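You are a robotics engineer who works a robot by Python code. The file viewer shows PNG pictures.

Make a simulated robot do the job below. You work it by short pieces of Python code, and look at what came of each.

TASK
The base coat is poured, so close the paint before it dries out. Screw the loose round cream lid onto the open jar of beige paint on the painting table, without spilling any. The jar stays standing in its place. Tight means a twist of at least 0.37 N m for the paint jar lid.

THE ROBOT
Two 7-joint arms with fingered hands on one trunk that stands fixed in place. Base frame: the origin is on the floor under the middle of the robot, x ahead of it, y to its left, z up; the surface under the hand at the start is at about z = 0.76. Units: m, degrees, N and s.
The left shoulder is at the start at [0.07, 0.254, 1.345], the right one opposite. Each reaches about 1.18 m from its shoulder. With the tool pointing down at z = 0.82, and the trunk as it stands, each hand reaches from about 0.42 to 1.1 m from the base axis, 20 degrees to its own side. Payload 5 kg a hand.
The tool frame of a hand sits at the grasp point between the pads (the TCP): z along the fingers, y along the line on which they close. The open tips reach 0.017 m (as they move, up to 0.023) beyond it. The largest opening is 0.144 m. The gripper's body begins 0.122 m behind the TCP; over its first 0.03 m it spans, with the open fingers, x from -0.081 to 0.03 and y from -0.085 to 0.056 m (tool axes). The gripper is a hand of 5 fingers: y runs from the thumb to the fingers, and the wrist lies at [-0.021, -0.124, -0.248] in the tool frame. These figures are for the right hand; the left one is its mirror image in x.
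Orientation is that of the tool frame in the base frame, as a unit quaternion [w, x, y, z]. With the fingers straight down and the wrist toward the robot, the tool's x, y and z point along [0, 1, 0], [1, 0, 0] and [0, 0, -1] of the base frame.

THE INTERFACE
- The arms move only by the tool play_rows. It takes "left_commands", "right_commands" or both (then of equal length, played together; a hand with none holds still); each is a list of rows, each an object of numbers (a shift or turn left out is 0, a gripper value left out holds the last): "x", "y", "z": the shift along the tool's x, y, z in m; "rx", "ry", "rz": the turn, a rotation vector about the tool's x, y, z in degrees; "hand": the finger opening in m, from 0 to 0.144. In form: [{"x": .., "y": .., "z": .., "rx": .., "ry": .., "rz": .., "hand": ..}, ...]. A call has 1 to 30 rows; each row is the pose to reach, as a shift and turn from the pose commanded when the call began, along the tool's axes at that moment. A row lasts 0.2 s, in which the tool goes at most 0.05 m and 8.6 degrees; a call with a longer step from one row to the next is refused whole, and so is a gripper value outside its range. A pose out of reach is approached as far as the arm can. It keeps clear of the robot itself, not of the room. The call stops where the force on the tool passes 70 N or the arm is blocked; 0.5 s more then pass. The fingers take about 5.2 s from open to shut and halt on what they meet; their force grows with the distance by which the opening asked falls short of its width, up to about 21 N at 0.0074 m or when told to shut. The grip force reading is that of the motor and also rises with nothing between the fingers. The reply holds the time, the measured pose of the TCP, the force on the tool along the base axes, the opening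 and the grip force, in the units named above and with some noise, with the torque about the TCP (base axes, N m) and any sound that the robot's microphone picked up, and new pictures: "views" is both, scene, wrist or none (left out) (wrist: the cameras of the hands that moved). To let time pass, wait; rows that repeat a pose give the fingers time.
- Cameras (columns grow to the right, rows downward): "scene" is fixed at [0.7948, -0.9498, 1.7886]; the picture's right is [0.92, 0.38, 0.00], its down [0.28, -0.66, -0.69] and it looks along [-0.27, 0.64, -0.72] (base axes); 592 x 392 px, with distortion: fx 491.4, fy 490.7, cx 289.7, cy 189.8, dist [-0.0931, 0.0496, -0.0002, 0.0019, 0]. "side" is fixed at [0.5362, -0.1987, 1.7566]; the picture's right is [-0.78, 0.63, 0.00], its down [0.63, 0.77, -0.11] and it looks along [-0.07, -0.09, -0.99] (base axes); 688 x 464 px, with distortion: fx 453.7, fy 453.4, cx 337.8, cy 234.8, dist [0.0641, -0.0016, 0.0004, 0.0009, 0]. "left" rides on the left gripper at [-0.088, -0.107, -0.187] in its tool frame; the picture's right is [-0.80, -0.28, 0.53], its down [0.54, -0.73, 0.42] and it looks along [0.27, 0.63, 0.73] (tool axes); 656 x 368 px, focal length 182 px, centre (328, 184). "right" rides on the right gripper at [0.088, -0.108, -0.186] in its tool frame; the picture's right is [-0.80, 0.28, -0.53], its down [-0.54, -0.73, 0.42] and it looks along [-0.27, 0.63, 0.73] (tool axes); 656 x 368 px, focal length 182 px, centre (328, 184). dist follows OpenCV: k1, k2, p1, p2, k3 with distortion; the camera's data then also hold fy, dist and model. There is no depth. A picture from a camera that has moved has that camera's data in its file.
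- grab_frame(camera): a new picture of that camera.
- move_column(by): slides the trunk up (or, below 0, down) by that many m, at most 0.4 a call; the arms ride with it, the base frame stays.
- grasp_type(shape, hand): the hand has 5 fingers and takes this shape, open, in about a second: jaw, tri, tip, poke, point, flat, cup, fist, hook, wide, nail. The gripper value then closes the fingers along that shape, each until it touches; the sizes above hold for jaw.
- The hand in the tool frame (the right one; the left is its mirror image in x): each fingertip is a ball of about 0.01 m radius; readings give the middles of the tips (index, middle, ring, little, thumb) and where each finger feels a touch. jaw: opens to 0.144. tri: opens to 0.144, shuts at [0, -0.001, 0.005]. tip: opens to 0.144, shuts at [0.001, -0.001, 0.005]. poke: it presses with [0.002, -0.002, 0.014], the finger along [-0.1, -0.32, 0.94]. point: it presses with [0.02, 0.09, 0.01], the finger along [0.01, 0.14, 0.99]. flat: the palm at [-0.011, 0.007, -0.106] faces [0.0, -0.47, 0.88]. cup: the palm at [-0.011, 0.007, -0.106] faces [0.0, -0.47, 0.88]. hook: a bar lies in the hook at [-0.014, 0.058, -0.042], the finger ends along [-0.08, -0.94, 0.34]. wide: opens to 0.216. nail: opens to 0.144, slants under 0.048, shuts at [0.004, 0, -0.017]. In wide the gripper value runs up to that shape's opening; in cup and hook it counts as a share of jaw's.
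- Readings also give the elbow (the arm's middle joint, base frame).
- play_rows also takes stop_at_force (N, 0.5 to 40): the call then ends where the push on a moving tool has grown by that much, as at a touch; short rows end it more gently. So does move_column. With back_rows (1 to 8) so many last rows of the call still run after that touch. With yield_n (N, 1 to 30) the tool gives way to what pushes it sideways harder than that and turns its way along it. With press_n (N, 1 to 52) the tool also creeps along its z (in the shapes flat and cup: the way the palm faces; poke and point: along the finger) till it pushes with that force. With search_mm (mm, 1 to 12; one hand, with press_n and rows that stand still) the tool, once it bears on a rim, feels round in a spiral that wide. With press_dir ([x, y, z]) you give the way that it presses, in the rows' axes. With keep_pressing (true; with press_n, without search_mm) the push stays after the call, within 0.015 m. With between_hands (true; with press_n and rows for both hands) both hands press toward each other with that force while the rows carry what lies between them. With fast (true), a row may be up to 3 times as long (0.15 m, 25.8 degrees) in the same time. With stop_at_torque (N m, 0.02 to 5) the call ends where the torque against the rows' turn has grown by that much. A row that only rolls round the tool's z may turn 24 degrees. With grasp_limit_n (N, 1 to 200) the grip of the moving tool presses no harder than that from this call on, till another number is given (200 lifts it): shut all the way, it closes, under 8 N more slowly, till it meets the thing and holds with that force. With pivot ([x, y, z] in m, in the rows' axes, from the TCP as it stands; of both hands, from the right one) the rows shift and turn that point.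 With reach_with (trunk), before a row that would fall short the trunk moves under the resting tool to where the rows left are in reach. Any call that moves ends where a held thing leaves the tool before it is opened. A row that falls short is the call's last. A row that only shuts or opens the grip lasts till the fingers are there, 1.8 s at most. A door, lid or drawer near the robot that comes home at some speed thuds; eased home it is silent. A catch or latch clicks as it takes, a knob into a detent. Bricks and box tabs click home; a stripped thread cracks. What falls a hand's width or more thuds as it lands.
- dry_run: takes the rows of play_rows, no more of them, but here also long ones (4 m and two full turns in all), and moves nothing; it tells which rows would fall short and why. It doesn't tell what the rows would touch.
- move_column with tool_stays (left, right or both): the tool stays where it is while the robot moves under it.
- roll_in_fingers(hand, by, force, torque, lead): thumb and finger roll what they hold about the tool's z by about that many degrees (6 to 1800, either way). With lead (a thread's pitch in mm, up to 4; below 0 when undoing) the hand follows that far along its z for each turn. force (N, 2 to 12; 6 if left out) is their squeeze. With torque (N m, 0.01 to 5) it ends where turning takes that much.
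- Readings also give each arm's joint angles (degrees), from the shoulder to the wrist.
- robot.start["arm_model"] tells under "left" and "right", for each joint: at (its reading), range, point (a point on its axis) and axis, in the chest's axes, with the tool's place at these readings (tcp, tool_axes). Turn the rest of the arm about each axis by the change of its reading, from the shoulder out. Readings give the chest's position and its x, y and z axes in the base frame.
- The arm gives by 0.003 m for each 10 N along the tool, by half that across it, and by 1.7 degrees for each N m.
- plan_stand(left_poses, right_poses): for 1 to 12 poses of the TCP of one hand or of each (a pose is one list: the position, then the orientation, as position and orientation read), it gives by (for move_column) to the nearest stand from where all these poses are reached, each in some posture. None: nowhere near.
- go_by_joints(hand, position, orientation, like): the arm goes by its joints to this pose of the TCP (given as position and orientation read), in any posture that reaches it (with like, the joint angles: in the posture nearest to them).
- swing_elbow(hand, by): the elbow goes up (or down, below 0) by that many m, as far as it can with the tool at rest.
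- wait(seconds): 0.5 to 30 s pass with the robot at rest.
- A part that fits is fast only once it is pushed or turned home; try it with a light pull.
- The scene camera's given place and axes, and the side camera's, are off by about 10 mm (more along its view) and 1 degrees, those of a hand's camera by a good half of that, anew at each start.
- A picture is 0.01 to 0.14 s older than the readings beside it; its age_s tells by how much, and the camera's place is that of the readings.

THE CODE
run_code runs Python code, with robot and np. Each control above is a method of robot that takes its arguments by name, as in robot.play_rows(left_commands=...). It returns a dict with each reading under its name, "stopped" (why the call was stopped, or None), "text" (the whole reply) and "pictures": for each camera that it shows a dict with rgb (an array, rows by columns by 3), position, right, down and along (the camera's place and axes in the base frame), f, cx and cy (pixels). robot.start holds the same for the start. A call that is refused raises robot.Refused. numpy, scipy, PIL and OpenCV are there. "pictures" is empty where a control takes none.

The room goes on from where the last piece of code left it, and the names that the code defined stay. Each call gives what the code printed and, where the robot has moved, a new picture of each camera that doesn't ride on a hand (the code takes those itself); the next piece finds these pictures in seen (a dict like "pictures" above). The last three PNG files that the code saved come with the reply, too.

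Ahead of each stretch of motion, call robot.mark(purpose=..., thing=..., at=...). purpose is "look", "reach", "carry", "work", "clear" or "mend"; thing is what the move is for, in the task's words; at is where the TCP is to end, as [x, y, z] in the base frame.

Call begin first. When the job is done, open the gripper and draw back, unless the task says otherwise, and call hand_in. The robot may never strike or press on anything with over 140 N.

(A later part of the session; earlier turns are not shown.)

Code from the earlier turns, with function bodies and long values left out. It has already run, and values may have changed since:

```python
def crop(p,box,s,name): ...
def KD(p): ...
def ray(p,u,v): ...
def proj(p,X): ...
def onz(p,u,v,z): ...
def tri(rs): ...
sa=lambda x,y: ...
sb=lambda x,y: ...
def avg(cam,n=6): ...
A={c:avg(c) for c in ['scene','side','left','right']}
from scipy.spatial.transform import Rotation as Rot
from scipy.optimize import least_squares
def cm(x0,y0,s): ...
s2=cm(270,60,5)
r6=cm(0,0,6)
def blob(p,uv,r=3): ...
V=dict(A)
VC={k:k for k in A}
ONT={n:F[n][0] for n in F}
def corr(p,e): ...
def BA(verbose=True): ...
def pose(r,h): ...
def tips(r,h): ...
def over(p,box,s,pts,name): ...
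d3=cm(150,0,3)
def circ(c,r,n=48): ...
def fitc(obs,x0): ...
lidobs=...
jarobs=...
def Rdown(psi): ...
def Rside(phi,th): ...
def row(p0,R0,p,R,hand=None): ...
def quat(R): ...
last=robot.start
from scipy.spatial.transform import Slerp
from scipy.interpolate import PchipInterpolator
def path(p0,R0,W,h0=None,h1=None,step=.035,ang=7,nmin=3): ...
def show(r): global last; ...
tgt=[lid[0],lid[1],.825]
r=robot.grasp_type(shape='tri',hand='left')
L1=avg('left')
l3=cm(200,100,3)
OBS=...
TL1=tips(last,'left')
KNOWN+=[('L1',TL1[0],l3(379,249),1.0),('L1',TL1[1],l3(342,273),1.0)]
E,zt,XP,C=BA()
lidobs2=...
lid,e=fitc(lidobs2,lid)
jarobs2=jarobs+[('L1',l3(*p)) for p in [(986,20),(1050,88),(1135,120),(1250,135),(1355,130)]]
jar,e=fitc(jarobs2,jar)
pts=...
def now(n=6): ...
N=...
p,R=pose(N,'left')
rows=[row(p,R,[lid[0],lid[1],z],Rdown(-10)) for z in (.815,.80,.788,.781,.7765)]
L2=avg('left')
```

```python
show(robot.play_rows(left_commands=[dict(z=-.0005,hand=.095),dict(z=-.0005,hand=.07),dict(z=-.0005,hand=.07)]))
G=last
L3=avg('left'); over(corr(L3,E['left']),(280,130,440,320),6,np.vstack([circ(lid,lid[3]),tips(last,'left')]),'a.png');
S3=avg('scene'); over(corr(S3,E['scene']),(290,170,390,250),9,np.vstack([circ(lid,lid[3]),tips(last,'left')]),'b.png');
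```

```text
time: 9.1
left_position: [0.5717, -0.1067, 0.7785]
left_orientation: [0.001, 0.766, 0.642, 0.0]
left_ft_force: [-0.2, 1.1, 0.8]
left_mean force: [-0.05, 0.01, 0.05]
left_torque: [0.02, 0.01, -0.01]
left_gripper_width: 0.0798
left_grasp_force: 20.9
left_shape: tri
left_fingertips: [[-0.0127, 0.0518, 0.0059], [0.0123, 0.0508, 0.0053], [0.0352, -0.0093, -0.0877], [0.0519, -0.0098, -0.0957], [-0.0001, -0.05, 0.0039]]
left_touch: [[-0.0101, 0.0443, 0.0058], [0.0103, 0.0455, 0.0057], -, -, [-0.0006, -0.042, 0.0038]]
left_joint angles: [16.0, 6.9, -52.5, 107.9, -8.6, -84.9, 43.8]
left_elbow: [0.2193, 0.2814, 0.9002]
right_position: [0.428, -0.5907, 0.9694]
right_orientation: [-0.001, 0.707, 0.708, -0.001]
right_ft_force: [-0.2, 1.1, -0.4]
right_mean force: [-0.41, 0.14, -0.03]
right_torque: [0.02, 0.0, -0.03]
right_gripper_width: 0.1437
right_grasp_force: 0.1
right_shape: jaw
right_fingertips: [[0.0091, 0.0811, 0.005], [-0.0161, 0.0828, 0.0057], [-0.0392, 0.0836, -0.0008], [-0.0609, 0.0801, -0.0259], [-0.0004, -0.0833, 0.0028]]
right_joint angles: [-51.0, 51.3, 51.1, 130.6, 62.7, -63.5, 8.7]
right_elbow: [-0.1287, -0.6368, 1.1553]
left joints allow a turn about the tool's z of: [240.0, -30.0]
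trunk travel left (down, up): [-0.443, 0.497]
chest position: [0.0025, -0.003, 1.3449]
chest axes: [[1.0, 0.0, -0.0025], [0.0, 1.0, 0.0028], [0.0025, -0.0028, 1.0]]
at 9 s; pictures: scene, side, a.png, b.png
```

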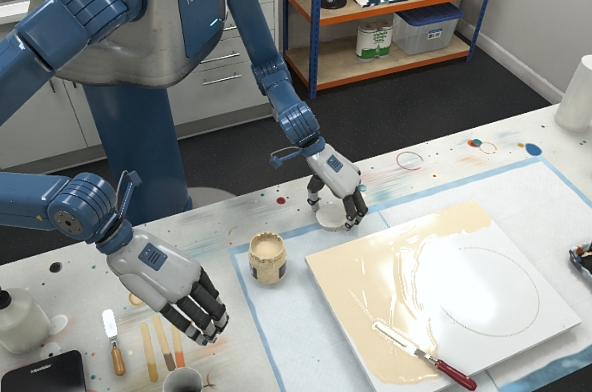

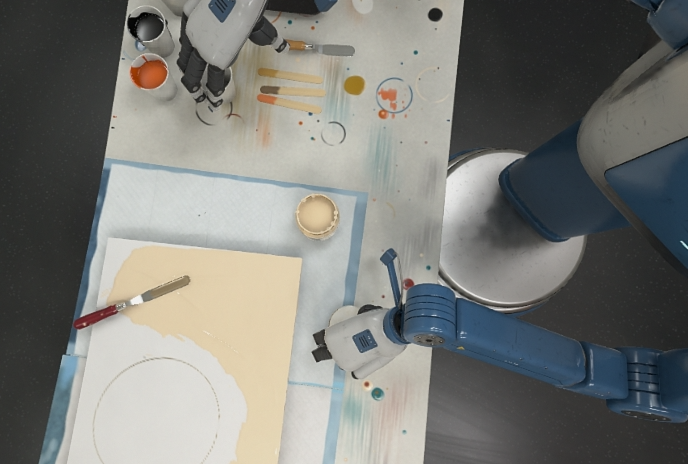

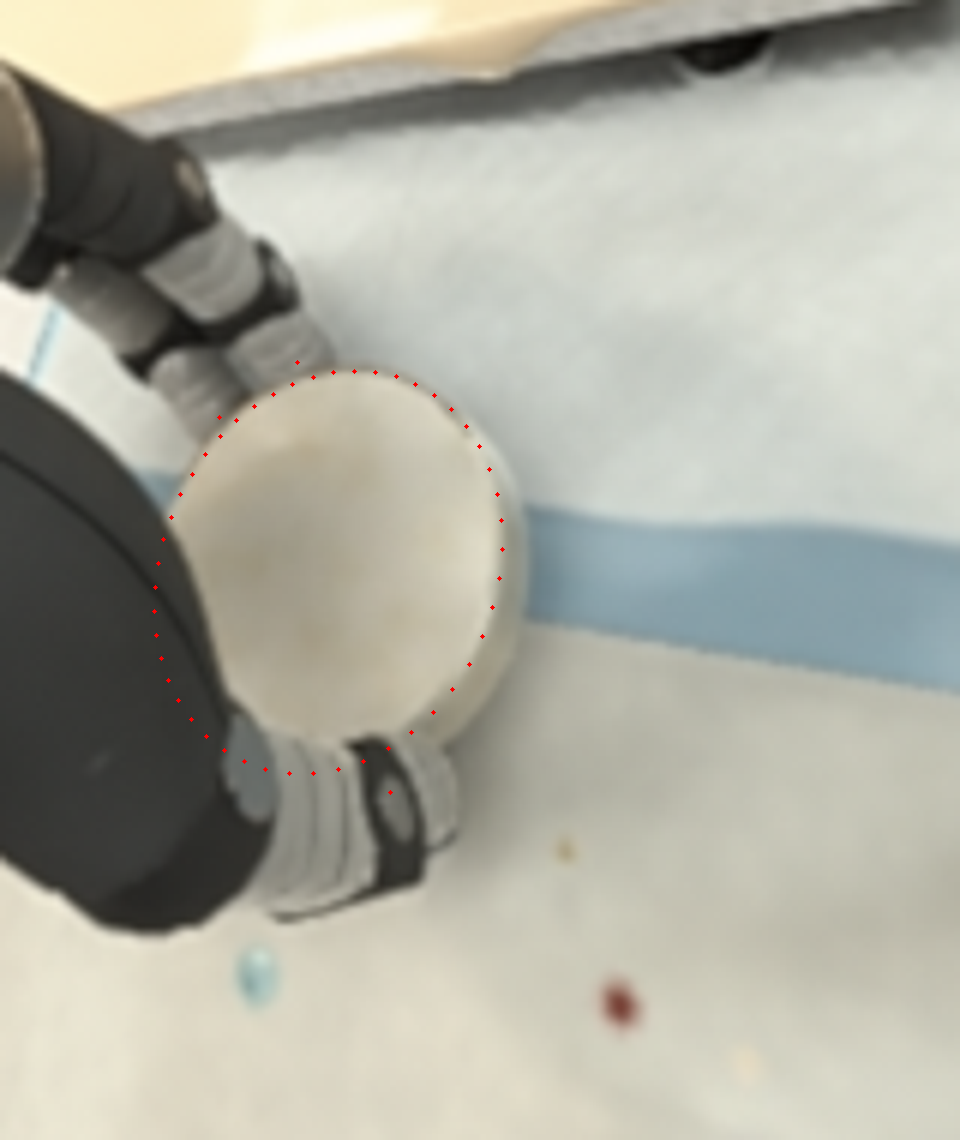

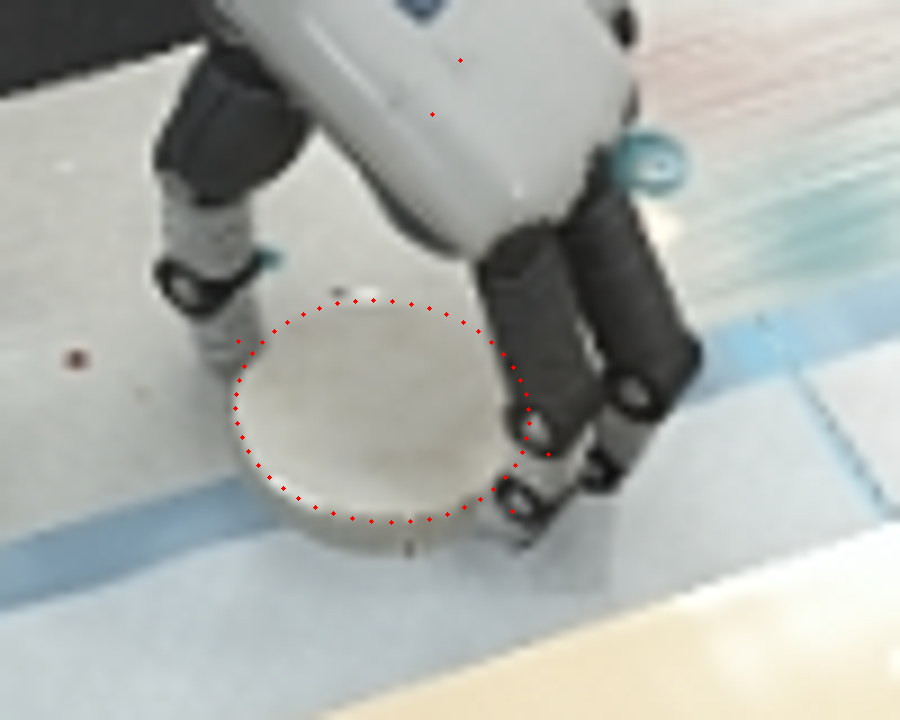

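```python
p,R=pose(G,'left'); Sc=corr(S3,E['scene']); b9=cm(290,170,9)
def ontool(cam,uv,p,R,x):
    o,d=ray(cam,*uv); o=R.T@(o-p); d=R.T@d; return o+d*(x-o[0])/d[0]
for n,uv,x in [('DIP',(518,500),-.022),('PIP',(535,428),-.024),('base',(510,250),-.026),('palmcorner',(455,255),-.026),('thIP',(185,292),-.011),('thMCP',(160,170),-.013)]:
    print(n,ontool(Sc,b9(*uv),p,R,x))
phi=45;th=18
Rj=Rside(phi,th); f=np.array([np.cos(np.radians(phi)),np.sin(np.radians(phi)),0])
gj=np.array([jar[0],jar[1],.820])-.005*f
pr,Rr=pose(last,'right')
W=[([.385,-.51,.915],Slerp([0,1],Rot.from_matrix([Rr,Rj]))(.7).as_matrix()),(gj-.085*f+[0,0,.025],Rj)]
rows=path(pr,Rr,W); print(len(rows))
print(robot.dry_run(right_commands=rows)['text'])
key=np.array([[.012,.083,.006],[-.012,.083,.006],[0,-.083,.003],[-.081,0,-.122],[-.07,.03,-.06],[-.021,-.124,-.248],[.088,-.108,-.186]])
for w in rows[1::2]:
    pp=pr+Rr@[w['x'],w['y'],w['z']];RR=Rr@Rot.from_rotvec([w['rx'],w['ry'],w['rz']],degrees=True).as_matrix()
    K=pp+key@RR.T; print(pp,'minz',K[:5,2].min().round(3),'jar d',np.linalg.norm(K[:,:2]-jar[:2],axis=1).min().round(3),'wrist',K[5],'cam',K[6])
```

```text
DIP [-0.022   0.057  -0.0119]
PIP [-0.024   0.06   -0.0481]
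base [-0.026   0.0463 -0.1168]
palmcorner [-0.026   0.0301 -0.1053]
thIP [-0.011  -0.0633 -0.0208]
thMCP [-0.013  -0.0725 -0.0705]
16
every row is in reach
right fingertips at the last pose, as now bent (base frame): [[0.479, -0.443, 0.854], [0.475, -0.449, 0.83], [0.467, -0.458, 0.81], [0.442, -0.479, 0.797], [0.36, -0.33, 0.846]]
[ 0.4167 -0.5895  0.9685] minz 0.963 jar d 0.253 wrist [ 0.283  -0.6258  1.2096] cam [ 0.3063 -0.5127  1.1581]
[ 0.4027 -0.5825  0.9637] minz 0.954 jar d 0.252 wrist [ 0.251  -0.6408  1.1894] cam [ 0.2865 -0.5241  1.1563]
[ 0.3918 -0.5665  0.9527] minz 0.94 jar d 0.246 wrist [ 0.2167 -0.6466  1.1533] cam [ 0.2659 -0.5305  1.1447]
[ 0.3863 -0.5418  0.936 ] minz 0.923 jar d 0.233 wrist [ 0.1856 -0.6373  1.1031] cam [ 0.2474 -0.5286  1.1218]
[ 0.385  -0.5123  0.9165] minz 0.905 jar d 0.215 wrist [ 0.1605 -0.6132  1.046 ] cam [ 0.2314 -0.5186  1.0908]
[ 0.3922 -0.4714  0.8914] minz 0.863 jar d 0.177 wrist [ 0.1507 -0.569   0.9887] cam [ 0.226  -0.4902  1.0527]
[ 0.4068 -0.4242  0.8635] minz 0.823 jar d 0.139 wrist [ 0.1537 -0.5143  0.9354] cam [ 0.2305 -0.4503  1.0127]
[ 0.4175 -0.3928  0.845 ] minz 0.797 jar d 0.116 wrist [ 0.1584 -0.4765  0.9017] cam [ 0.2353 -0.4223  0.9862]
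at 9 s; pictures: scene, side
```

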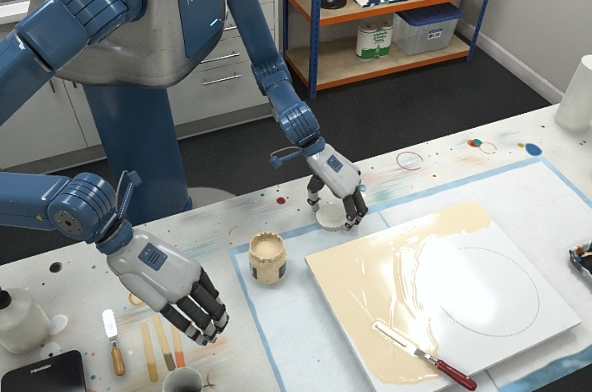

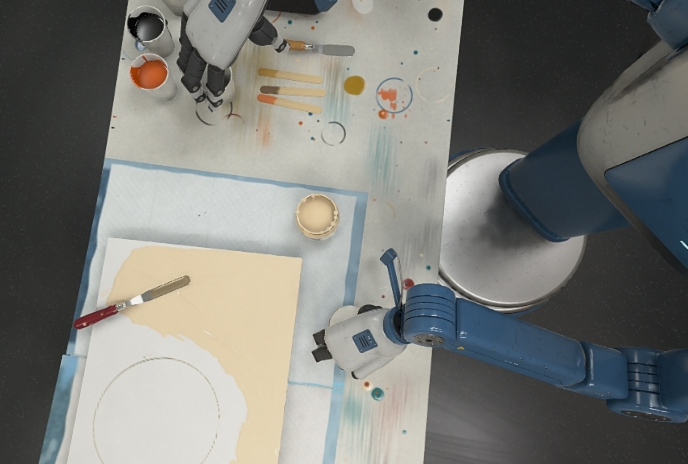

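```python
robot.mark(purpose='reach',thing='jar of beige paint',at=[float(v) for v in gj])
r=robot.grasp_type(shape='tri',hand='right')
pr,Rr=pose(r,'right')
W=[([.41,-.50,.905],Slerp([0,1],Rot.from_matrix([Rr,Rj]))(.7).as_matrix()),(gj-.07*f+[0,0,.02],Rj),(gj,Rj)]
rows=path(pr,Rr,W,.144,.124,step=.022); print(len(rows))
d=robot.dry_run(right_commands=rows)['text']; print(d)
if d.startswith('every'):
    show(robot.play_rows(right_commands=rows))
    R1=avg('right'); over(corr(R1,E['right']),(150,100,450,368),4,np.vstack([circ(jar,jar[3]),circ([jar[0],jar[1],.82],.044),tips(last,'right')]),'a.png')
```

```text
23
every row is in reach
right fingertips at the last pose, as now bent (base frame): [[0.54, -0.382, 0.831], [0.536, -0.388, 0.807], [0.411, -0.382, 0.81], [0.402, -0.387, 0.797], [0.42, -0.27, 0.821]]
time: 15.9
left_position: [0.572, -0.1065, 0.7785]
left_orientation: [0.001, 0.766, 0.642, 0.0]
left_ft_force: [0.2, 0.2, -0.3]
left_torque: [0.04, -0.02, 0.01]
left_gripper_width: 0.0796
left_grasp_force: 21.1
left_shape: tri
left_fingertips: [[-0.0122, 0.0514, 0.0061], [0.0126, 0.0508, 0.0051], [0.0361, -0.0058, -0.0934], [0.0521, -0.0084, -0.1007], [-0.0014, -0.0518, 0.0035]]
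left_touch: [[-0.0091, 0.0453, 0.0064], [0.0099, 0.044, 0.0048], -, -, [-0.0014, -0.0423, 0.0045]]
left_joint angles: [16.0, 6.7, -52.5, 107.7, -8.6, -84.9, 43.7]
left_elbow: [0.2215, 0.2815, 0.9028]
right_position: [0.4749, -0.3298, 0.8221]
right_orientation: [-0.227, 0.748, 0.31, 0.542]
right_ft_force: [1.1, 0.2, 0.2]
right_torque: [0.0, -0.01, -0.03]
right_gripper_width: 0.1236
right_grasp_force: 0.0
right_shape: tri
right_fingertips: [[0.0127, 0.0705, 0.0059], [-0.0116, 0.0726, 0.0044], [-0.0347, -0.0102, -0.0797], [-0.0521, -0.0129, -0.0886], [-0.0002, -0.0736, 0.0041]]
right_joint angles: [-41.5, 13.3, 13.1, 120.0, 82.4, -12.0, 13.2]
right_elbow: [-0.2051, -0.3694, 0.982]
right joints allow a turn about the tool's z of: [0.0, 0.0]
trunk travel left (down, up): [-0.443, 0.497]
chest position: [0.003, -0.0015, 1.3449]
chest axes: [[1.0, 0.0, -0.0021], [0.0, 1.0, 0.0015], [0.0021, -0.0015, 1.0]]
at 16 s; pictures: scene, side, a.png
```

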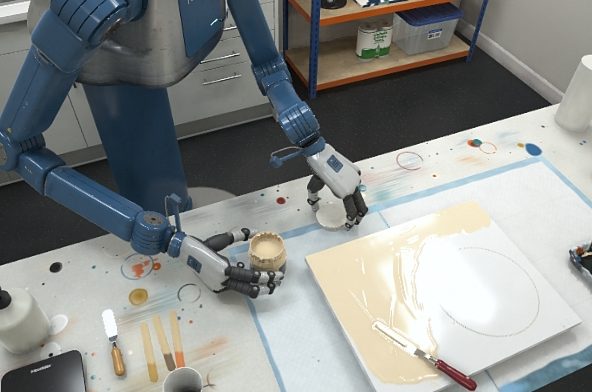

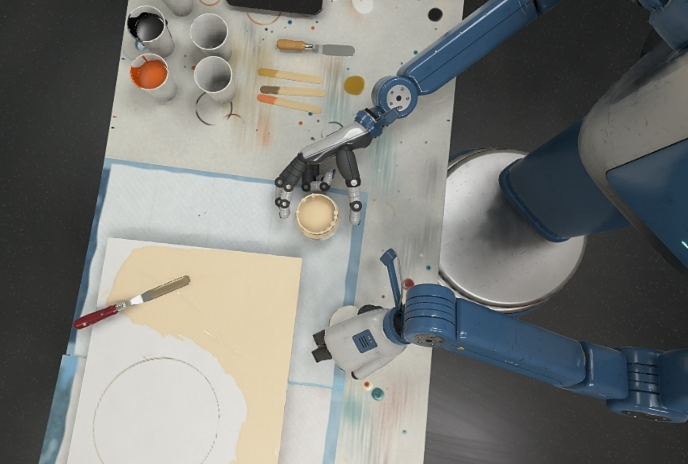

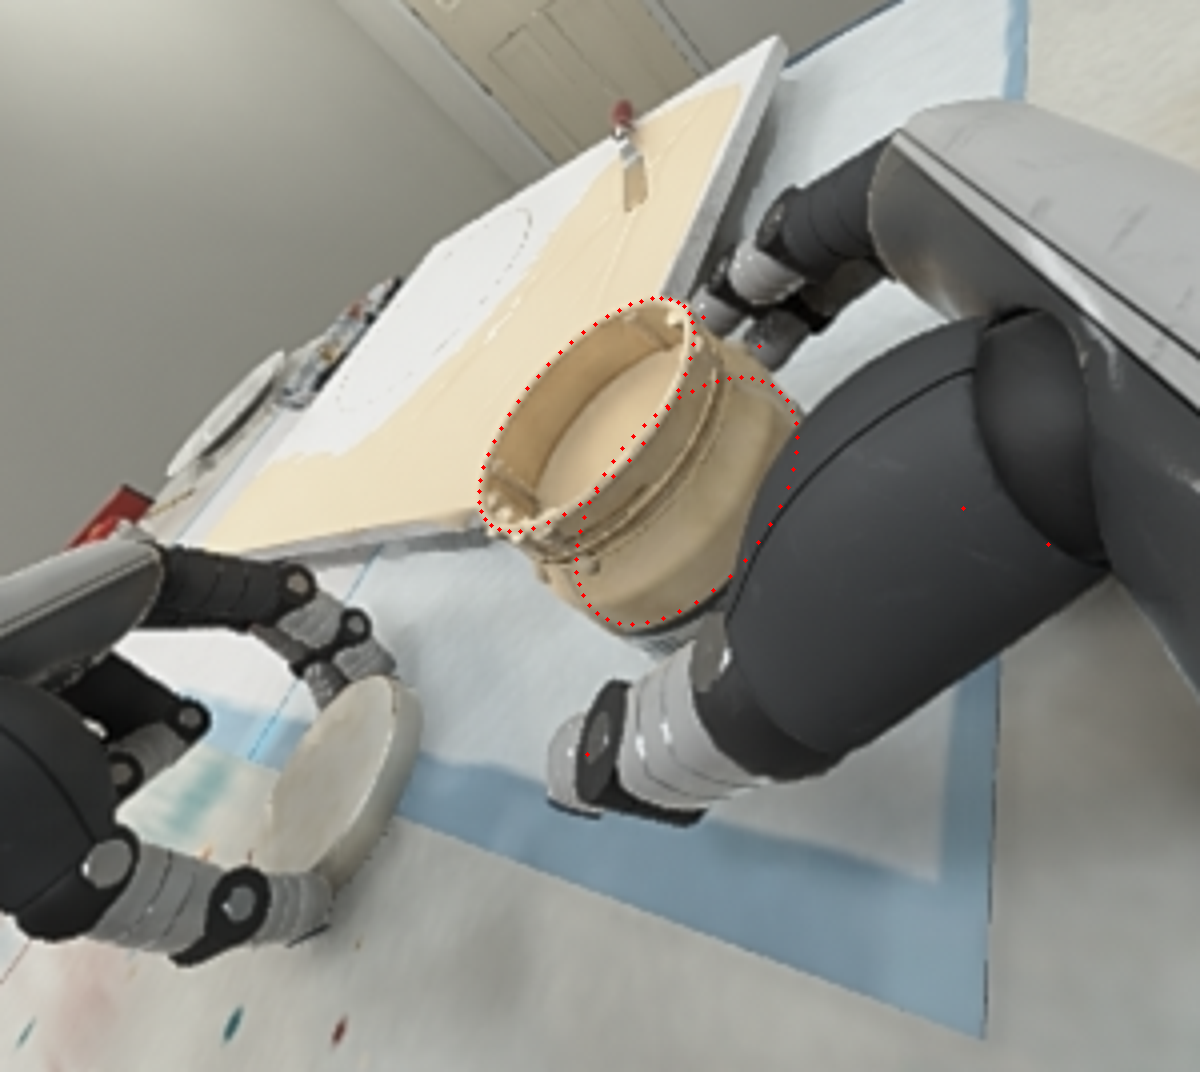

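```python
r4=cm(150,100,4); l6=cm(280,130,6)
V['R1']=R1;VC['R1']='right';V['L3']=L3;VC['L3']='left'
OBS+=[('dot','R1',blob(R1,r4(340,1030),4),.3),('teal','R1',blob(R1,r4(233,1024),5),.3),('y5','R1',r4(358,944),.4),('tapeo','R1',r4(985,1038),.5),('tapei','R1',r4(940,883),.6),('cf','R1',r4(778,35),.6)]
OBS+=[('dot','L3',blob(L3,l6(620,1005),5),.3),('teal','L3',l6(257,977),.5),('y5','L3',l6(566,851),.4)]
E,zt,XP,C=BA()
jo=[('R1',r4(*p)) for p in [(481,495),(515,532),(570,515),(640,450),(685,370),(692,325),(660,299),(600,322),(545,368),(500,435)]]
jar,e=fitc(jarobs2+jo*2,jar);print('jar',jar,e)
gj=np.array([jar[0],jar[1],.815])-.004*f
robot.mark(purpose='reach',thing='jar of beige paint',at=[float(v) for v in gj])
pr,Rr=pose(last,'right')
w=row(pr,Rr,gj,Rr);print(w)
show(robot.play_rows(right_commands=[dict({k:v*.5 for k,v in w.items()},hand=.118),dict(w,hand=.112),dict(w,hand=.095),dict(w,hand=.07),dict(w,hand=.07)]))
R2=avg('right'); over(corr(R2,E['right']),(230,140,400,320),6,np.vstack([circ(jar,jar[3]),tips(last,'right')]),'a.png');
```

```text
table 0.7587171096386374 0.0016137372719985579 xy sd [0.0012 0.0009]
scene [-0.0011  0.0064 -0.0043] [-0.3638  0.1041 -0.2397]
side [ 0.0038  0.0035 -0.0005] [-0.4187  0.006  -0.3059]
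left [ 0.0008 -0.0005 -0.0089] [-0.0495 -0.5985  0.0316]
right [0.0093 0.0031 0.0042] [0.1739 0.0829 0.848 ]
known scene [-0.1576  0.0395]
known scene [-0.1955  0.7462]
known side [ 0.2876 -0.8174]
known side [ 0.4681 -0.333 ]
known L1 [-0.45   -0.8166]
known L1 [-0.3489 -0.143 ]
jar [ 0.4814 -0.329   0.8643  0.0404] 0.0025950093972106
{'x': -0.006401433573113149, 'y': 0.00405994577008011, 'z': 0.003224258323392846, 'rx': 0.0, 'ry': 0.0, 'rz': 0.0}
time: 19.4
left_position: [0.5721, -0.1065, 0.7785]
left_orientation: [0.001, 0.766, 0.642, 0.0]
left_ft_force: [0.6, -0.7, 0.2]
left_mean force: [0.05, -0.01, 0.16]
left_torque: [0.04, 0.01, 0.02]
left_gripper_width: 0.0795
left_grasp_force: 20.6
left_shape: tri
left_fingertips: [[-0.0122, 0.0514, 0.0061], [0.0133, 0.0508, 0.0057], [0.0361, -0.0058, -0.0934], [0.0521, -0.0084, -0.1007], [-0.0004, -0.0503, 0.0042]]
left_touch: [[-0.0092, 0.0446, 0.0066], [0.0096, 0.0444, 0.0066], -, -, [-0.0001, -0.0426, 0.0042]]
left_joint angles: [16.0, 6.7, -52.6, 107.7, -8.7, -84.9, 43.7]
left_elbow: [0.2215, 0.2815, 0.9028]
right_position: [0.4803, -0.3327, 0.8136]
right_orientation: [-0.227, 0.748, 0.31, 0.542]
right_ft_force: [0.9, 1.2, 0.3]
right_mean force: [0.57, 0.41, 0.03]
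right_torque: [0.0, -0.02, 0.04]
right_gripper_width: 0.0827
right_grasp_force: 21.7
right_shape: tri
right_fingertips: [[0.0122, 0.0505, 0.0065], [-0.0133, 0.051, 0.0042], [-0.0353, -0.0105, -0.0892], [-0.0512, -0.0087, -0.097], [0.0006, -0.0538, 0.004]]
right_touch: [[0.0113, 0.0433, 0.0049], [-0.0136, 0.044, 0.0052], -, -, [-0.0003, -0.0466, 0.0047]]
right_joint angles: [-40.7, 14.1, 12.4, 118.4, 85.4, -11.2, 10.1]
right_elbow: [-0.1992, -0.3734, 0.9796]
right joints allow a turn about the tool's z of: [0.0, 0.0]
trunk travel left (down, up): [-0.443, 0.497]
chest position: [0.0032, -0.0015, 1.3449]
chest axes: [[1.0, 0.0, -0.0022], [0.0, 1.0, 0.0015], [0.0022, -0.0015, 1.0]]
at 19 s; pictures: scene, side, a.png
```

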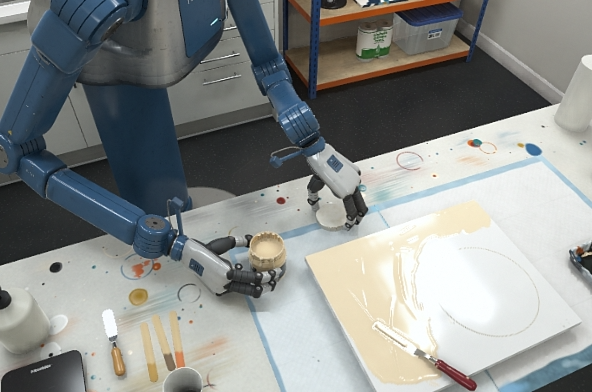

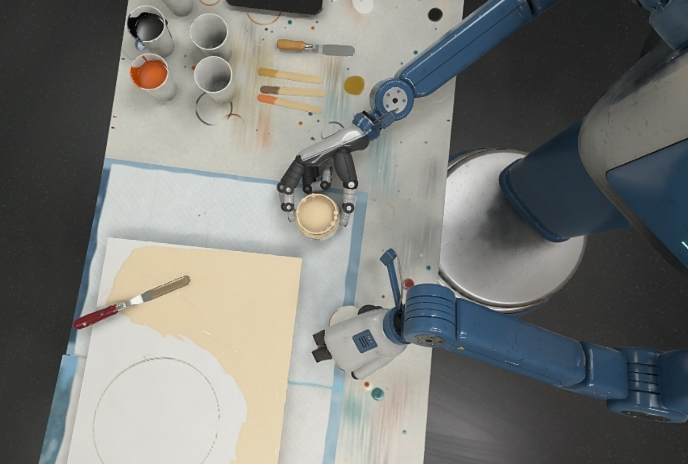

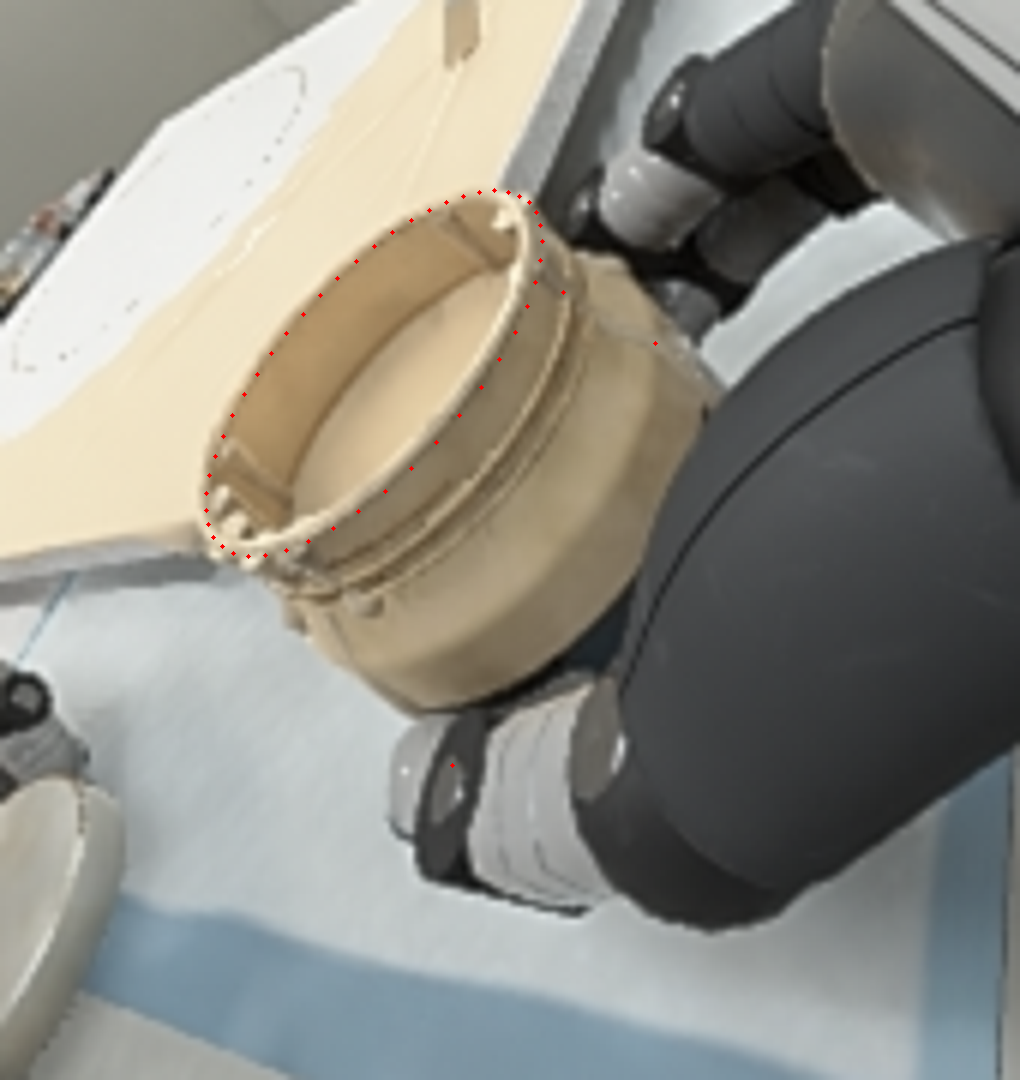

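```python
pl,Rl=pose(last,'left')
off=np.array([-.0005,.0015,0])
Rt=Rdown(-10)
tj=np.array([jar[0],jar[1],.893])-Rt@off
robot.mark(purpose='carry',thing='cream lid',at=[float(tj[0]),float(tj[1]),.875])
W=[(pl+[0,0,.04],Rt),(pl+[-.015,-.035,.125],Rt),(tj+[.012,.03,.025],Rt),(tj,Rt)]
rows=path(pl,Rl,W,step=.025); print(len(rows))
d=robot.dry_run(left_commands=rows)['text']; print(d)
if d.startswith('every'):
    show(robot.play_rows(left_commands=rows))
    R3=avg('right');L4=avg('left');S4=avg('scene')
    p,R=pose(last,'left'); lc=p+R@off
    pts=np.vstack([circ(jar,jar[3]),circ(lc+[0,0,-.002],.0443),circ(lc+[0,0,-.018],.0443),tips(last,'left')])
    over(corr(R3,E['right']),(200,110,370,290),6,pts,'a.png');over(corr(L4,E['left']),(280,130,440,320),6,pts,'b.png');over(corr(S4,E['scene']),(220,195,320,295),9,pts,'c.png')
```

```text
18
every row is in reach
left fingertips at the last pose, as now bent (base frame): [[0.53, -0.351, 0.888], [0.533, -0.326, 0.888], [0.481, -0.294, 0.987], [0.482, -0.277, 0.994], [0.43, -0.322, 0.89]]
time: 23.4
left_position: [0.4809, -0.3309, 0.8941]
left_orientation: [-0.003, 0.765, 0.644, -0.001]
left_ft_force: [0.3, -0.1, -1.6]
left_torque: [-0.01, -0.01, -0.01]
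left_gripper_width: 0.0795
left_grasp_force: 20.8
left_shape: tri
left_fingertips: [[-0.0121, 0.0511, 0.0063], [0.0133, 0.0508, 0.0057], [0.0361, -0.0058, -0.0934], [0.0521, -0.0084, -0.1007], [-0.0004, -0.0503, 0.0042]]
left_touch: [[-0.0086, 0.0448, 0.0059], [0.0097, 0.044, 0.0063], -, -, [-0.0004, -0.0436, 0.0034]]
left_joint angles: [51.7, -10.4, -87.2, 97.9, 15.2, -102.5, 84.2]
left_elbow: [0.4261, 0.1339, 1.064]
right_position: [0.4802, -0.3328, 0.8135]
right_orientation: [-0.226, 0.747, 0.31, 0.542]
right_ft_force: [1.0, 0.9, 0.2]
right_torque: [-0.06, 0.0, 0.02]
right_gripper_width: 0.0827
right_grasp_force: 21.7
right_shape: tri
right_fingertips: [[0.0122, 0.0505, 0.0065], [-0.0133, 0.051, 0.0042], [-0.0344, -0.0056, -0.0926], [-0.0519, -0.008, -0.1], [0.0006, -0.0538, 0.004]]
right_touch: [[0.0125, 0.0429, 0.0051], [-0.0133, 0.0437, 0.0052], -, -, [-0.0006, -0.0461, 0.0047]]
right_joint angles: [-40.8, 14.1, 12.3, 118.6, 85.3, -11.1, 10.2]
right_elbow: [-0.1992, -0.3734, 0.9796]
left joints allow a turn about the tool's z of: [170.0, -20.0]
trunk travel left (down, up): [-0.443, 0.497]
chest position: [0.004, -0.003, 1.3462]
chest axes: [[1.0, 0.0001, -0.0026], [0.0, 1.0, 0.0025], [0.0026, -0.0025, 1.0]]
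at 23 s; pictures: scene, side, a.png, b.png, c.png
```

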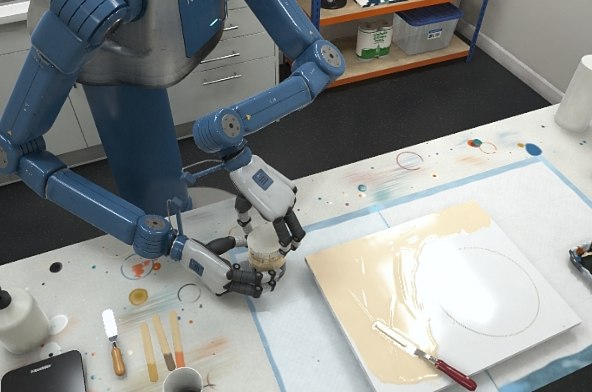

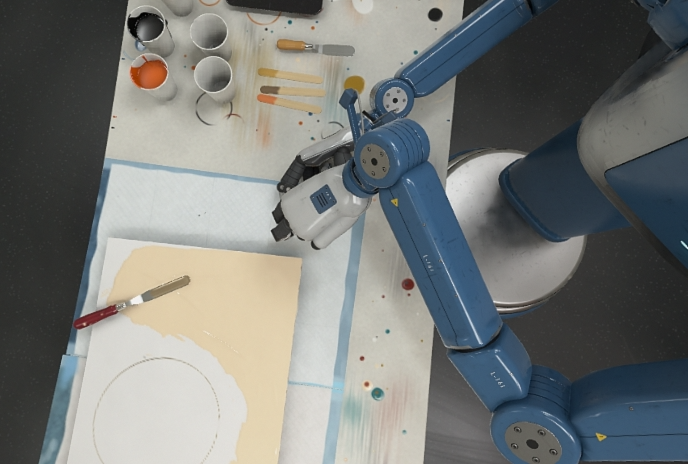

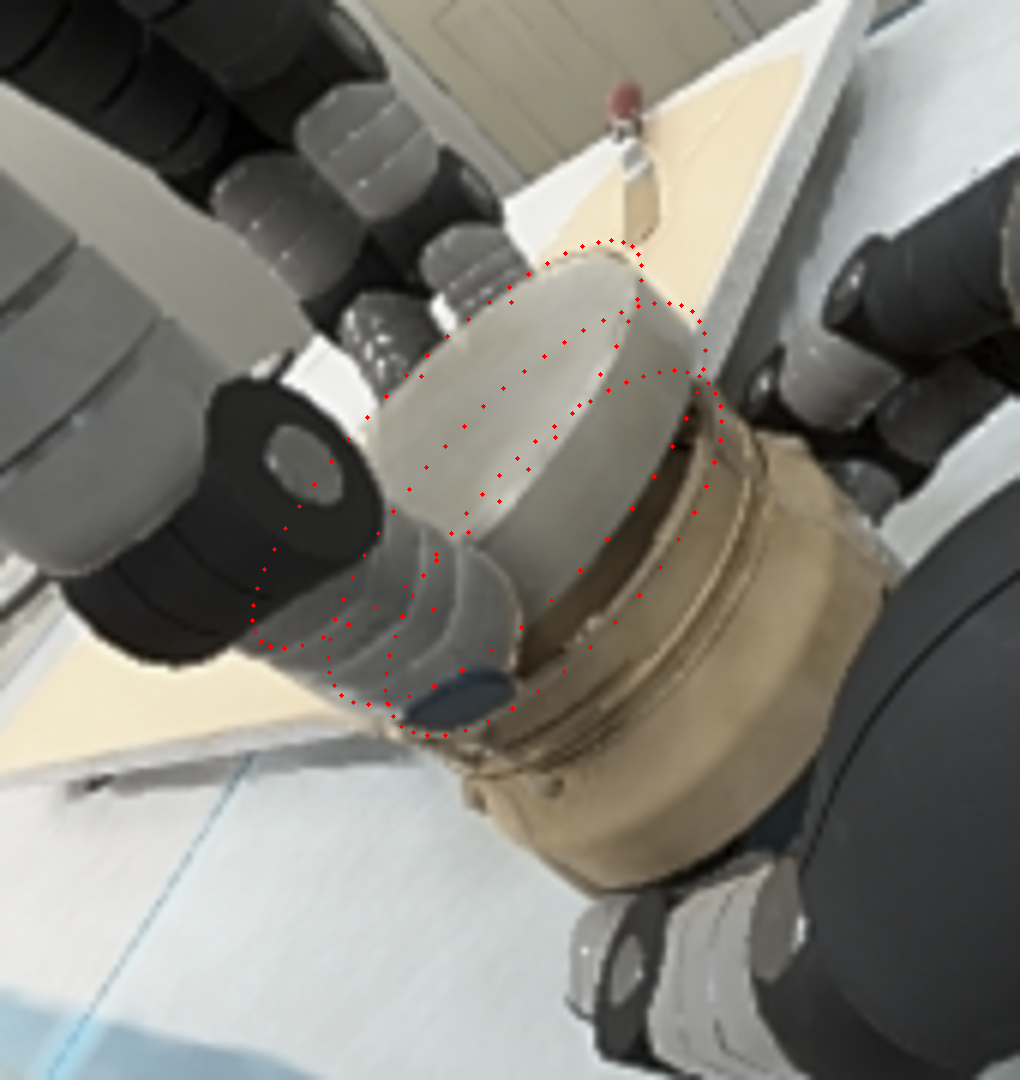

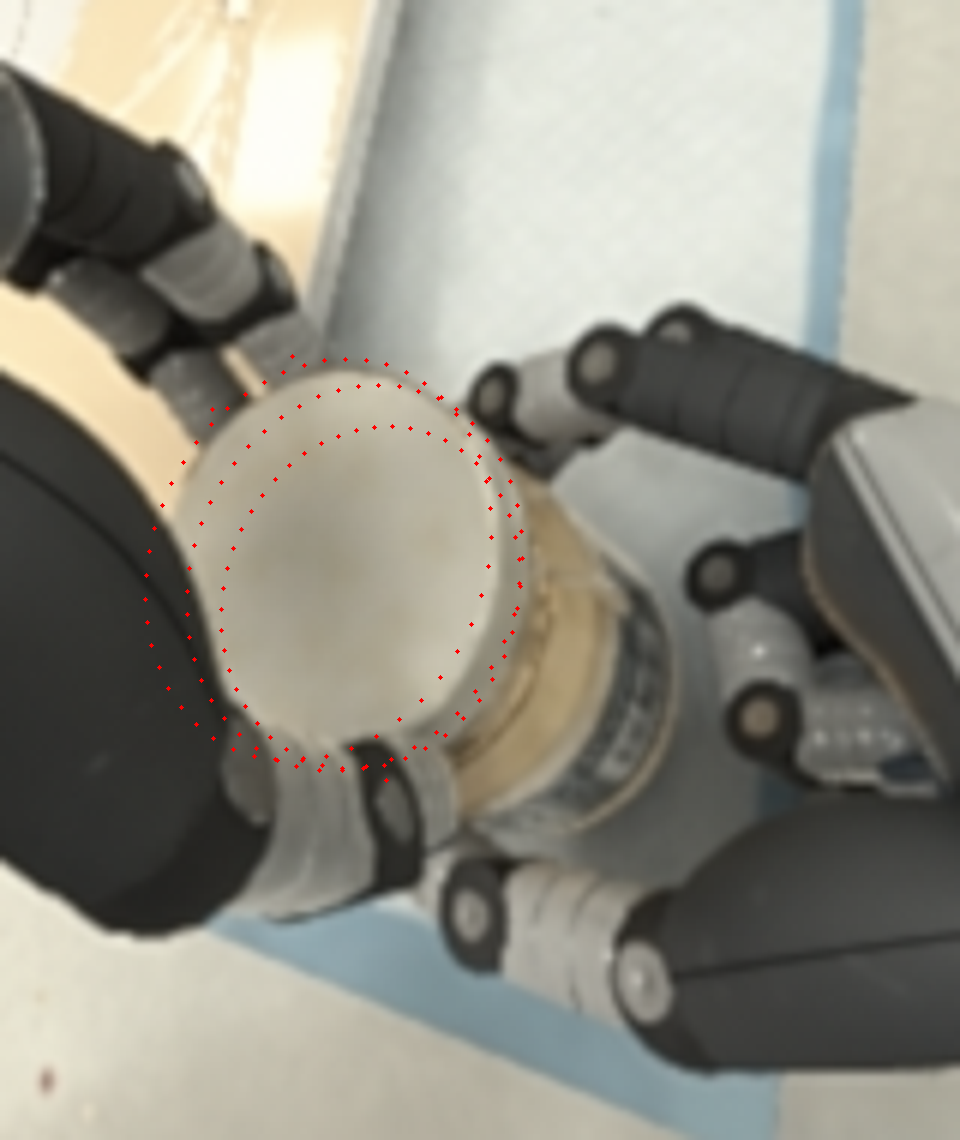

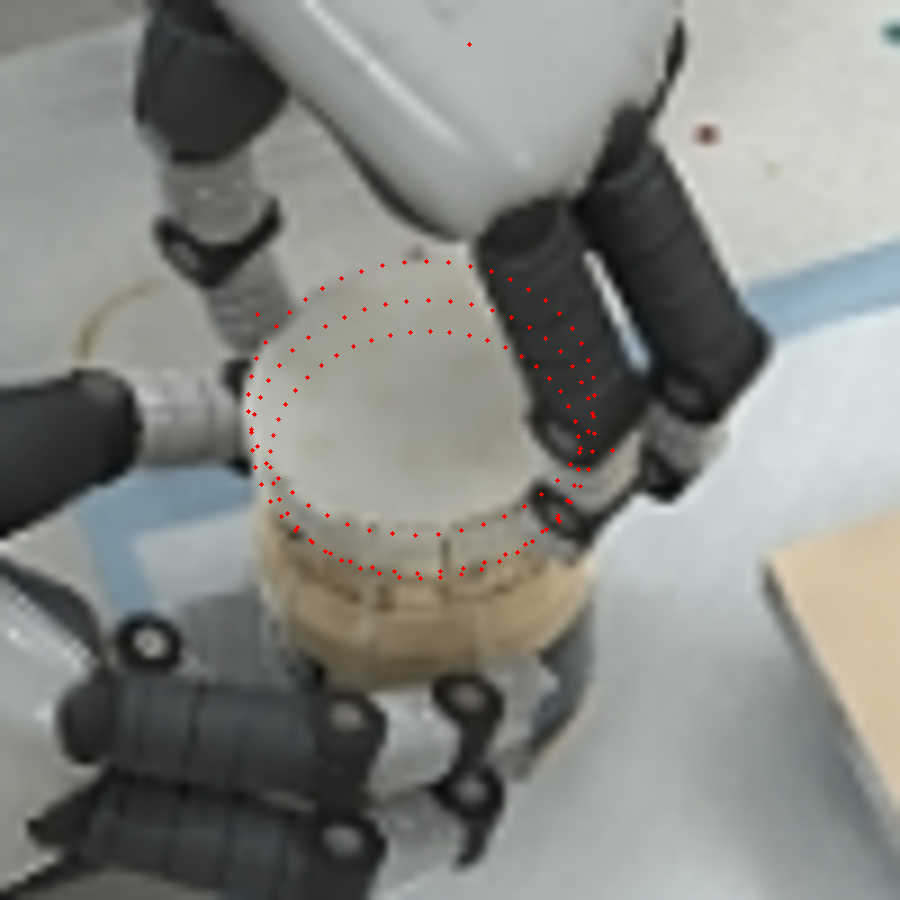

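```python
C['R3']=corr(R3,E['right']);C['L4']=corr(L4,E['left']);C['S4']=corr(S4,E['scene']);C['R2']=corr(R2,E['right'])
print(R2['position'],R3['position'])
a6=cm(200,110,6);j6=cm(230,140,6);c9=cm(220,195,9)
top=[('R3',a6(*p)) for p in [(385,405),(440,340),(530,272),(600,247),(638,272),(612,360),(560,445),(490,523)]]+[('L4',l6(*p)) for p in [(175,497),(230,415),(290,375),(345,365),(420,385),(480,450),(502,530),(490,620),(450,690)]]+[('S4',c9(*p)) for p in [(245,400),(290,500),(410,538),(490,522)]]
bot=[('R3',a6(*p)) for p in [(702,350),(686,420),(640,505),(580,585),(530,635)]]+[('L4',l6(*p)) for p in [(531,540),(522,630),(490,700),(455,740)]]+[('S4',c9(*p)) for p in [(300,540),(410,576),(490,563)]]
def ff(x): return [np.linalg.norm(onz(C[c],*uv,x[2])[:2]-x[:2])-x[4] for c,uv in top]+[np.linalg.norm(onz(C[c],*uv,x[3])[:2]-x[:2])-x[4] for c,uv in bot]
s=least_squares(ff,[*lc[:2],.892,.876,.044]);print('lid',s.x,np.round(s.fun*1000,1),'model',lc)
j2=[('R3',j6(*p)) for p in [(199,495),(240,556),(330,522),(420,455),(490,365),(530,270),(532,215),(490,190),(400,225),(310,295),(240,390)]]
s2_=least_squares(lambda x:[np.linalg.norm(onz(C[c],*uv,x[2])[:2]-x[:2])-.0404 for c,uv in j2],jar[:3]);print('jar R',s2_.x,np.round(s2_.fun*1000,1))
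print(fitc(j2*2+jarobs2[7:],jar))
for uv in [(253,560),(597,580)]:
    o,d=ray(C['S4'],*c9(*uv)); n=np.cross(d,[0,0,1]);n/=np.linalg.norm(n); print('scene edge',(o-jar[:3])@n,n)
print('base in left cam',[np.linalg.norm(onz(C['L4'],*l6(*p),.763)[:2]-jar[:2]).round(4) for p in [(640,575),(676,660),(655,760),(580,828)]])
print('or dot',onz(C['L4'],*l6(47,1081),zt),XP['dot3'])
```

```text
[ 0.3    -0.3627  0.9551] [ 0.2998 -0.3627  0.955 ]
lid [ 0.4802 -0.3317  0.8921  0.8761  0.0449] [-2.9  3.5  1.7 -1.5 -1.9 -1.1  0.8  0.7 -2.  -0.7 -0.2 -0.7 -0.9 -0.4
  0.5  1.   0.5 -1.9  0.7  1.2  1.  -2.  -1.9 -1.   0.6  1.1  0.2  0.4
  0.9  1.   0.1  1.3  1.8] model [ 0.4823 -0.3316  0.8941]
jar R [ 0.4806 -0.3285  0.8656] [-0.3 -0.2 -0.8  0.9  0.5 -0.4  0.1 -0.2 -1.   1.5 -0.3]
(array([ 0.4812, -0.3286,  0.8653,  0.0406]), np.float64(0.003469603914109297))
scene edge -0.047280362631022484 [ 0.8615  0.5077 -0.    ]
scene edge 0.04481298022608529 [ 0.9205  0.3907 -0.    ]
base in left cam [np.float64(0.045), np.float64(0.0456), np.float64(0.0458), np.float64(0.0468)]
or dot [ 0.4732 -0.1123  0.7587] [ 0.412  -0.1897  0.7586]
at 23 s; pictures: none, as the robot has not moved
```

```python
p,R=pose(last,'left')
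c=p[:2]+[-.0003,.0024]
rows=[row(p,R,[*c,z],Rdown(-10)) for z in (.889,.885,.882,.879,.876,.873,.870,.868)]
show(robot.play_rows(left_commands=rows,stop_at_force=4))
def look(n=4):
    global Rn,Ln,Sn
    Rn=avg('right',n);Ln=avg('left',n);Sn=avg('scene',n)
    crop(Rn,(200,110,370,290),6,'a.png');crop(Ln,(280,130,440,320),5,'b.png');crop(Sn,(220,195,320,295),8,'c.png')
look()
```

```text
time: 25.4
left_position: [0.48, -0.3278, 0.8739]
left_orientation: [0.001, 0.765, 0.644, -0.001]
left_ft_force: [-0.7, -0.3, 0.8]
left_torque: [0.06, 0.12, 0.03]
left_gripper_width: 0.0795
left_grasp_force: 20.5
left_shape: tri
left_fingertips: [[-0.0122, 0.0516, 0.0061], [0.0133, 0.0508, 0.0057], [0.0361, -0.0058, -0.0934], [0.0521, -0.0084, -0.1007], [-0.0004, -0.0503, 0.0042]]
left_touch: [[-0.0089, 0.0452, 0.006], [0.0098, 0.0441, 0.0064], -, -, [-0.0004, -0.042, 0.004]]
left_joint angles: [50.3, -9.7, -88.4, 97.2, 13.5, -100.7, 84.6]
left_elbow: [0.4231, 0.141, 1.0538]
right_position: [0.4802, -0.3327, 0.8136]
right_orientation: [-0.226, 0.747, 0.31, 0.542]
right_ft_force: [1.8, 1.7, -0.3]
right_torque: [-0.04, -0.02, -0.01]
right_gripper_width: 0.0821
right_grasp_force: 21.1
right_shape: tri
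right_fingertips: [[0.0122, 0.0505, 0.0065], [-0.0133, 0.051, 0.0042], [-0.0344, -0.0056, -0.0926], [-0.0519, -0.008, -0.1], [0.0006, -0.0538, 0.004]]
right_touch: [[0.0114, 0.0431, 0.0056], [-0.0128, 0.0439, 0.006], -, -, [-0.0001, -0.0463, 0.0054]]
right_joint angles: [-40.8, 14.1, 12.3, 118.6, 85.2, -11.1, 10.2]
right_elbow: [-0.1992, -0.3734, 0.9796]
left joints allow a turn about the tool's z of: [170.0, -40.0]
trunk travel left (down, up): [-0.443, 0.497]
chest position: [0.0039, -0.0028, 1.3462]
chest axes: [[1.0, 0.0, -0.0024], [0.0, 1.0, 0.0024], [0.0024, -0.0024, 1.0]]
stopped in row 7 (left hand): the force on the tool changed by as much as was asked; the commanded pose now lies on the row's line, as far along as the tool got
at 25 s; pictures: scene, side, a.png, b.png, c.png
```

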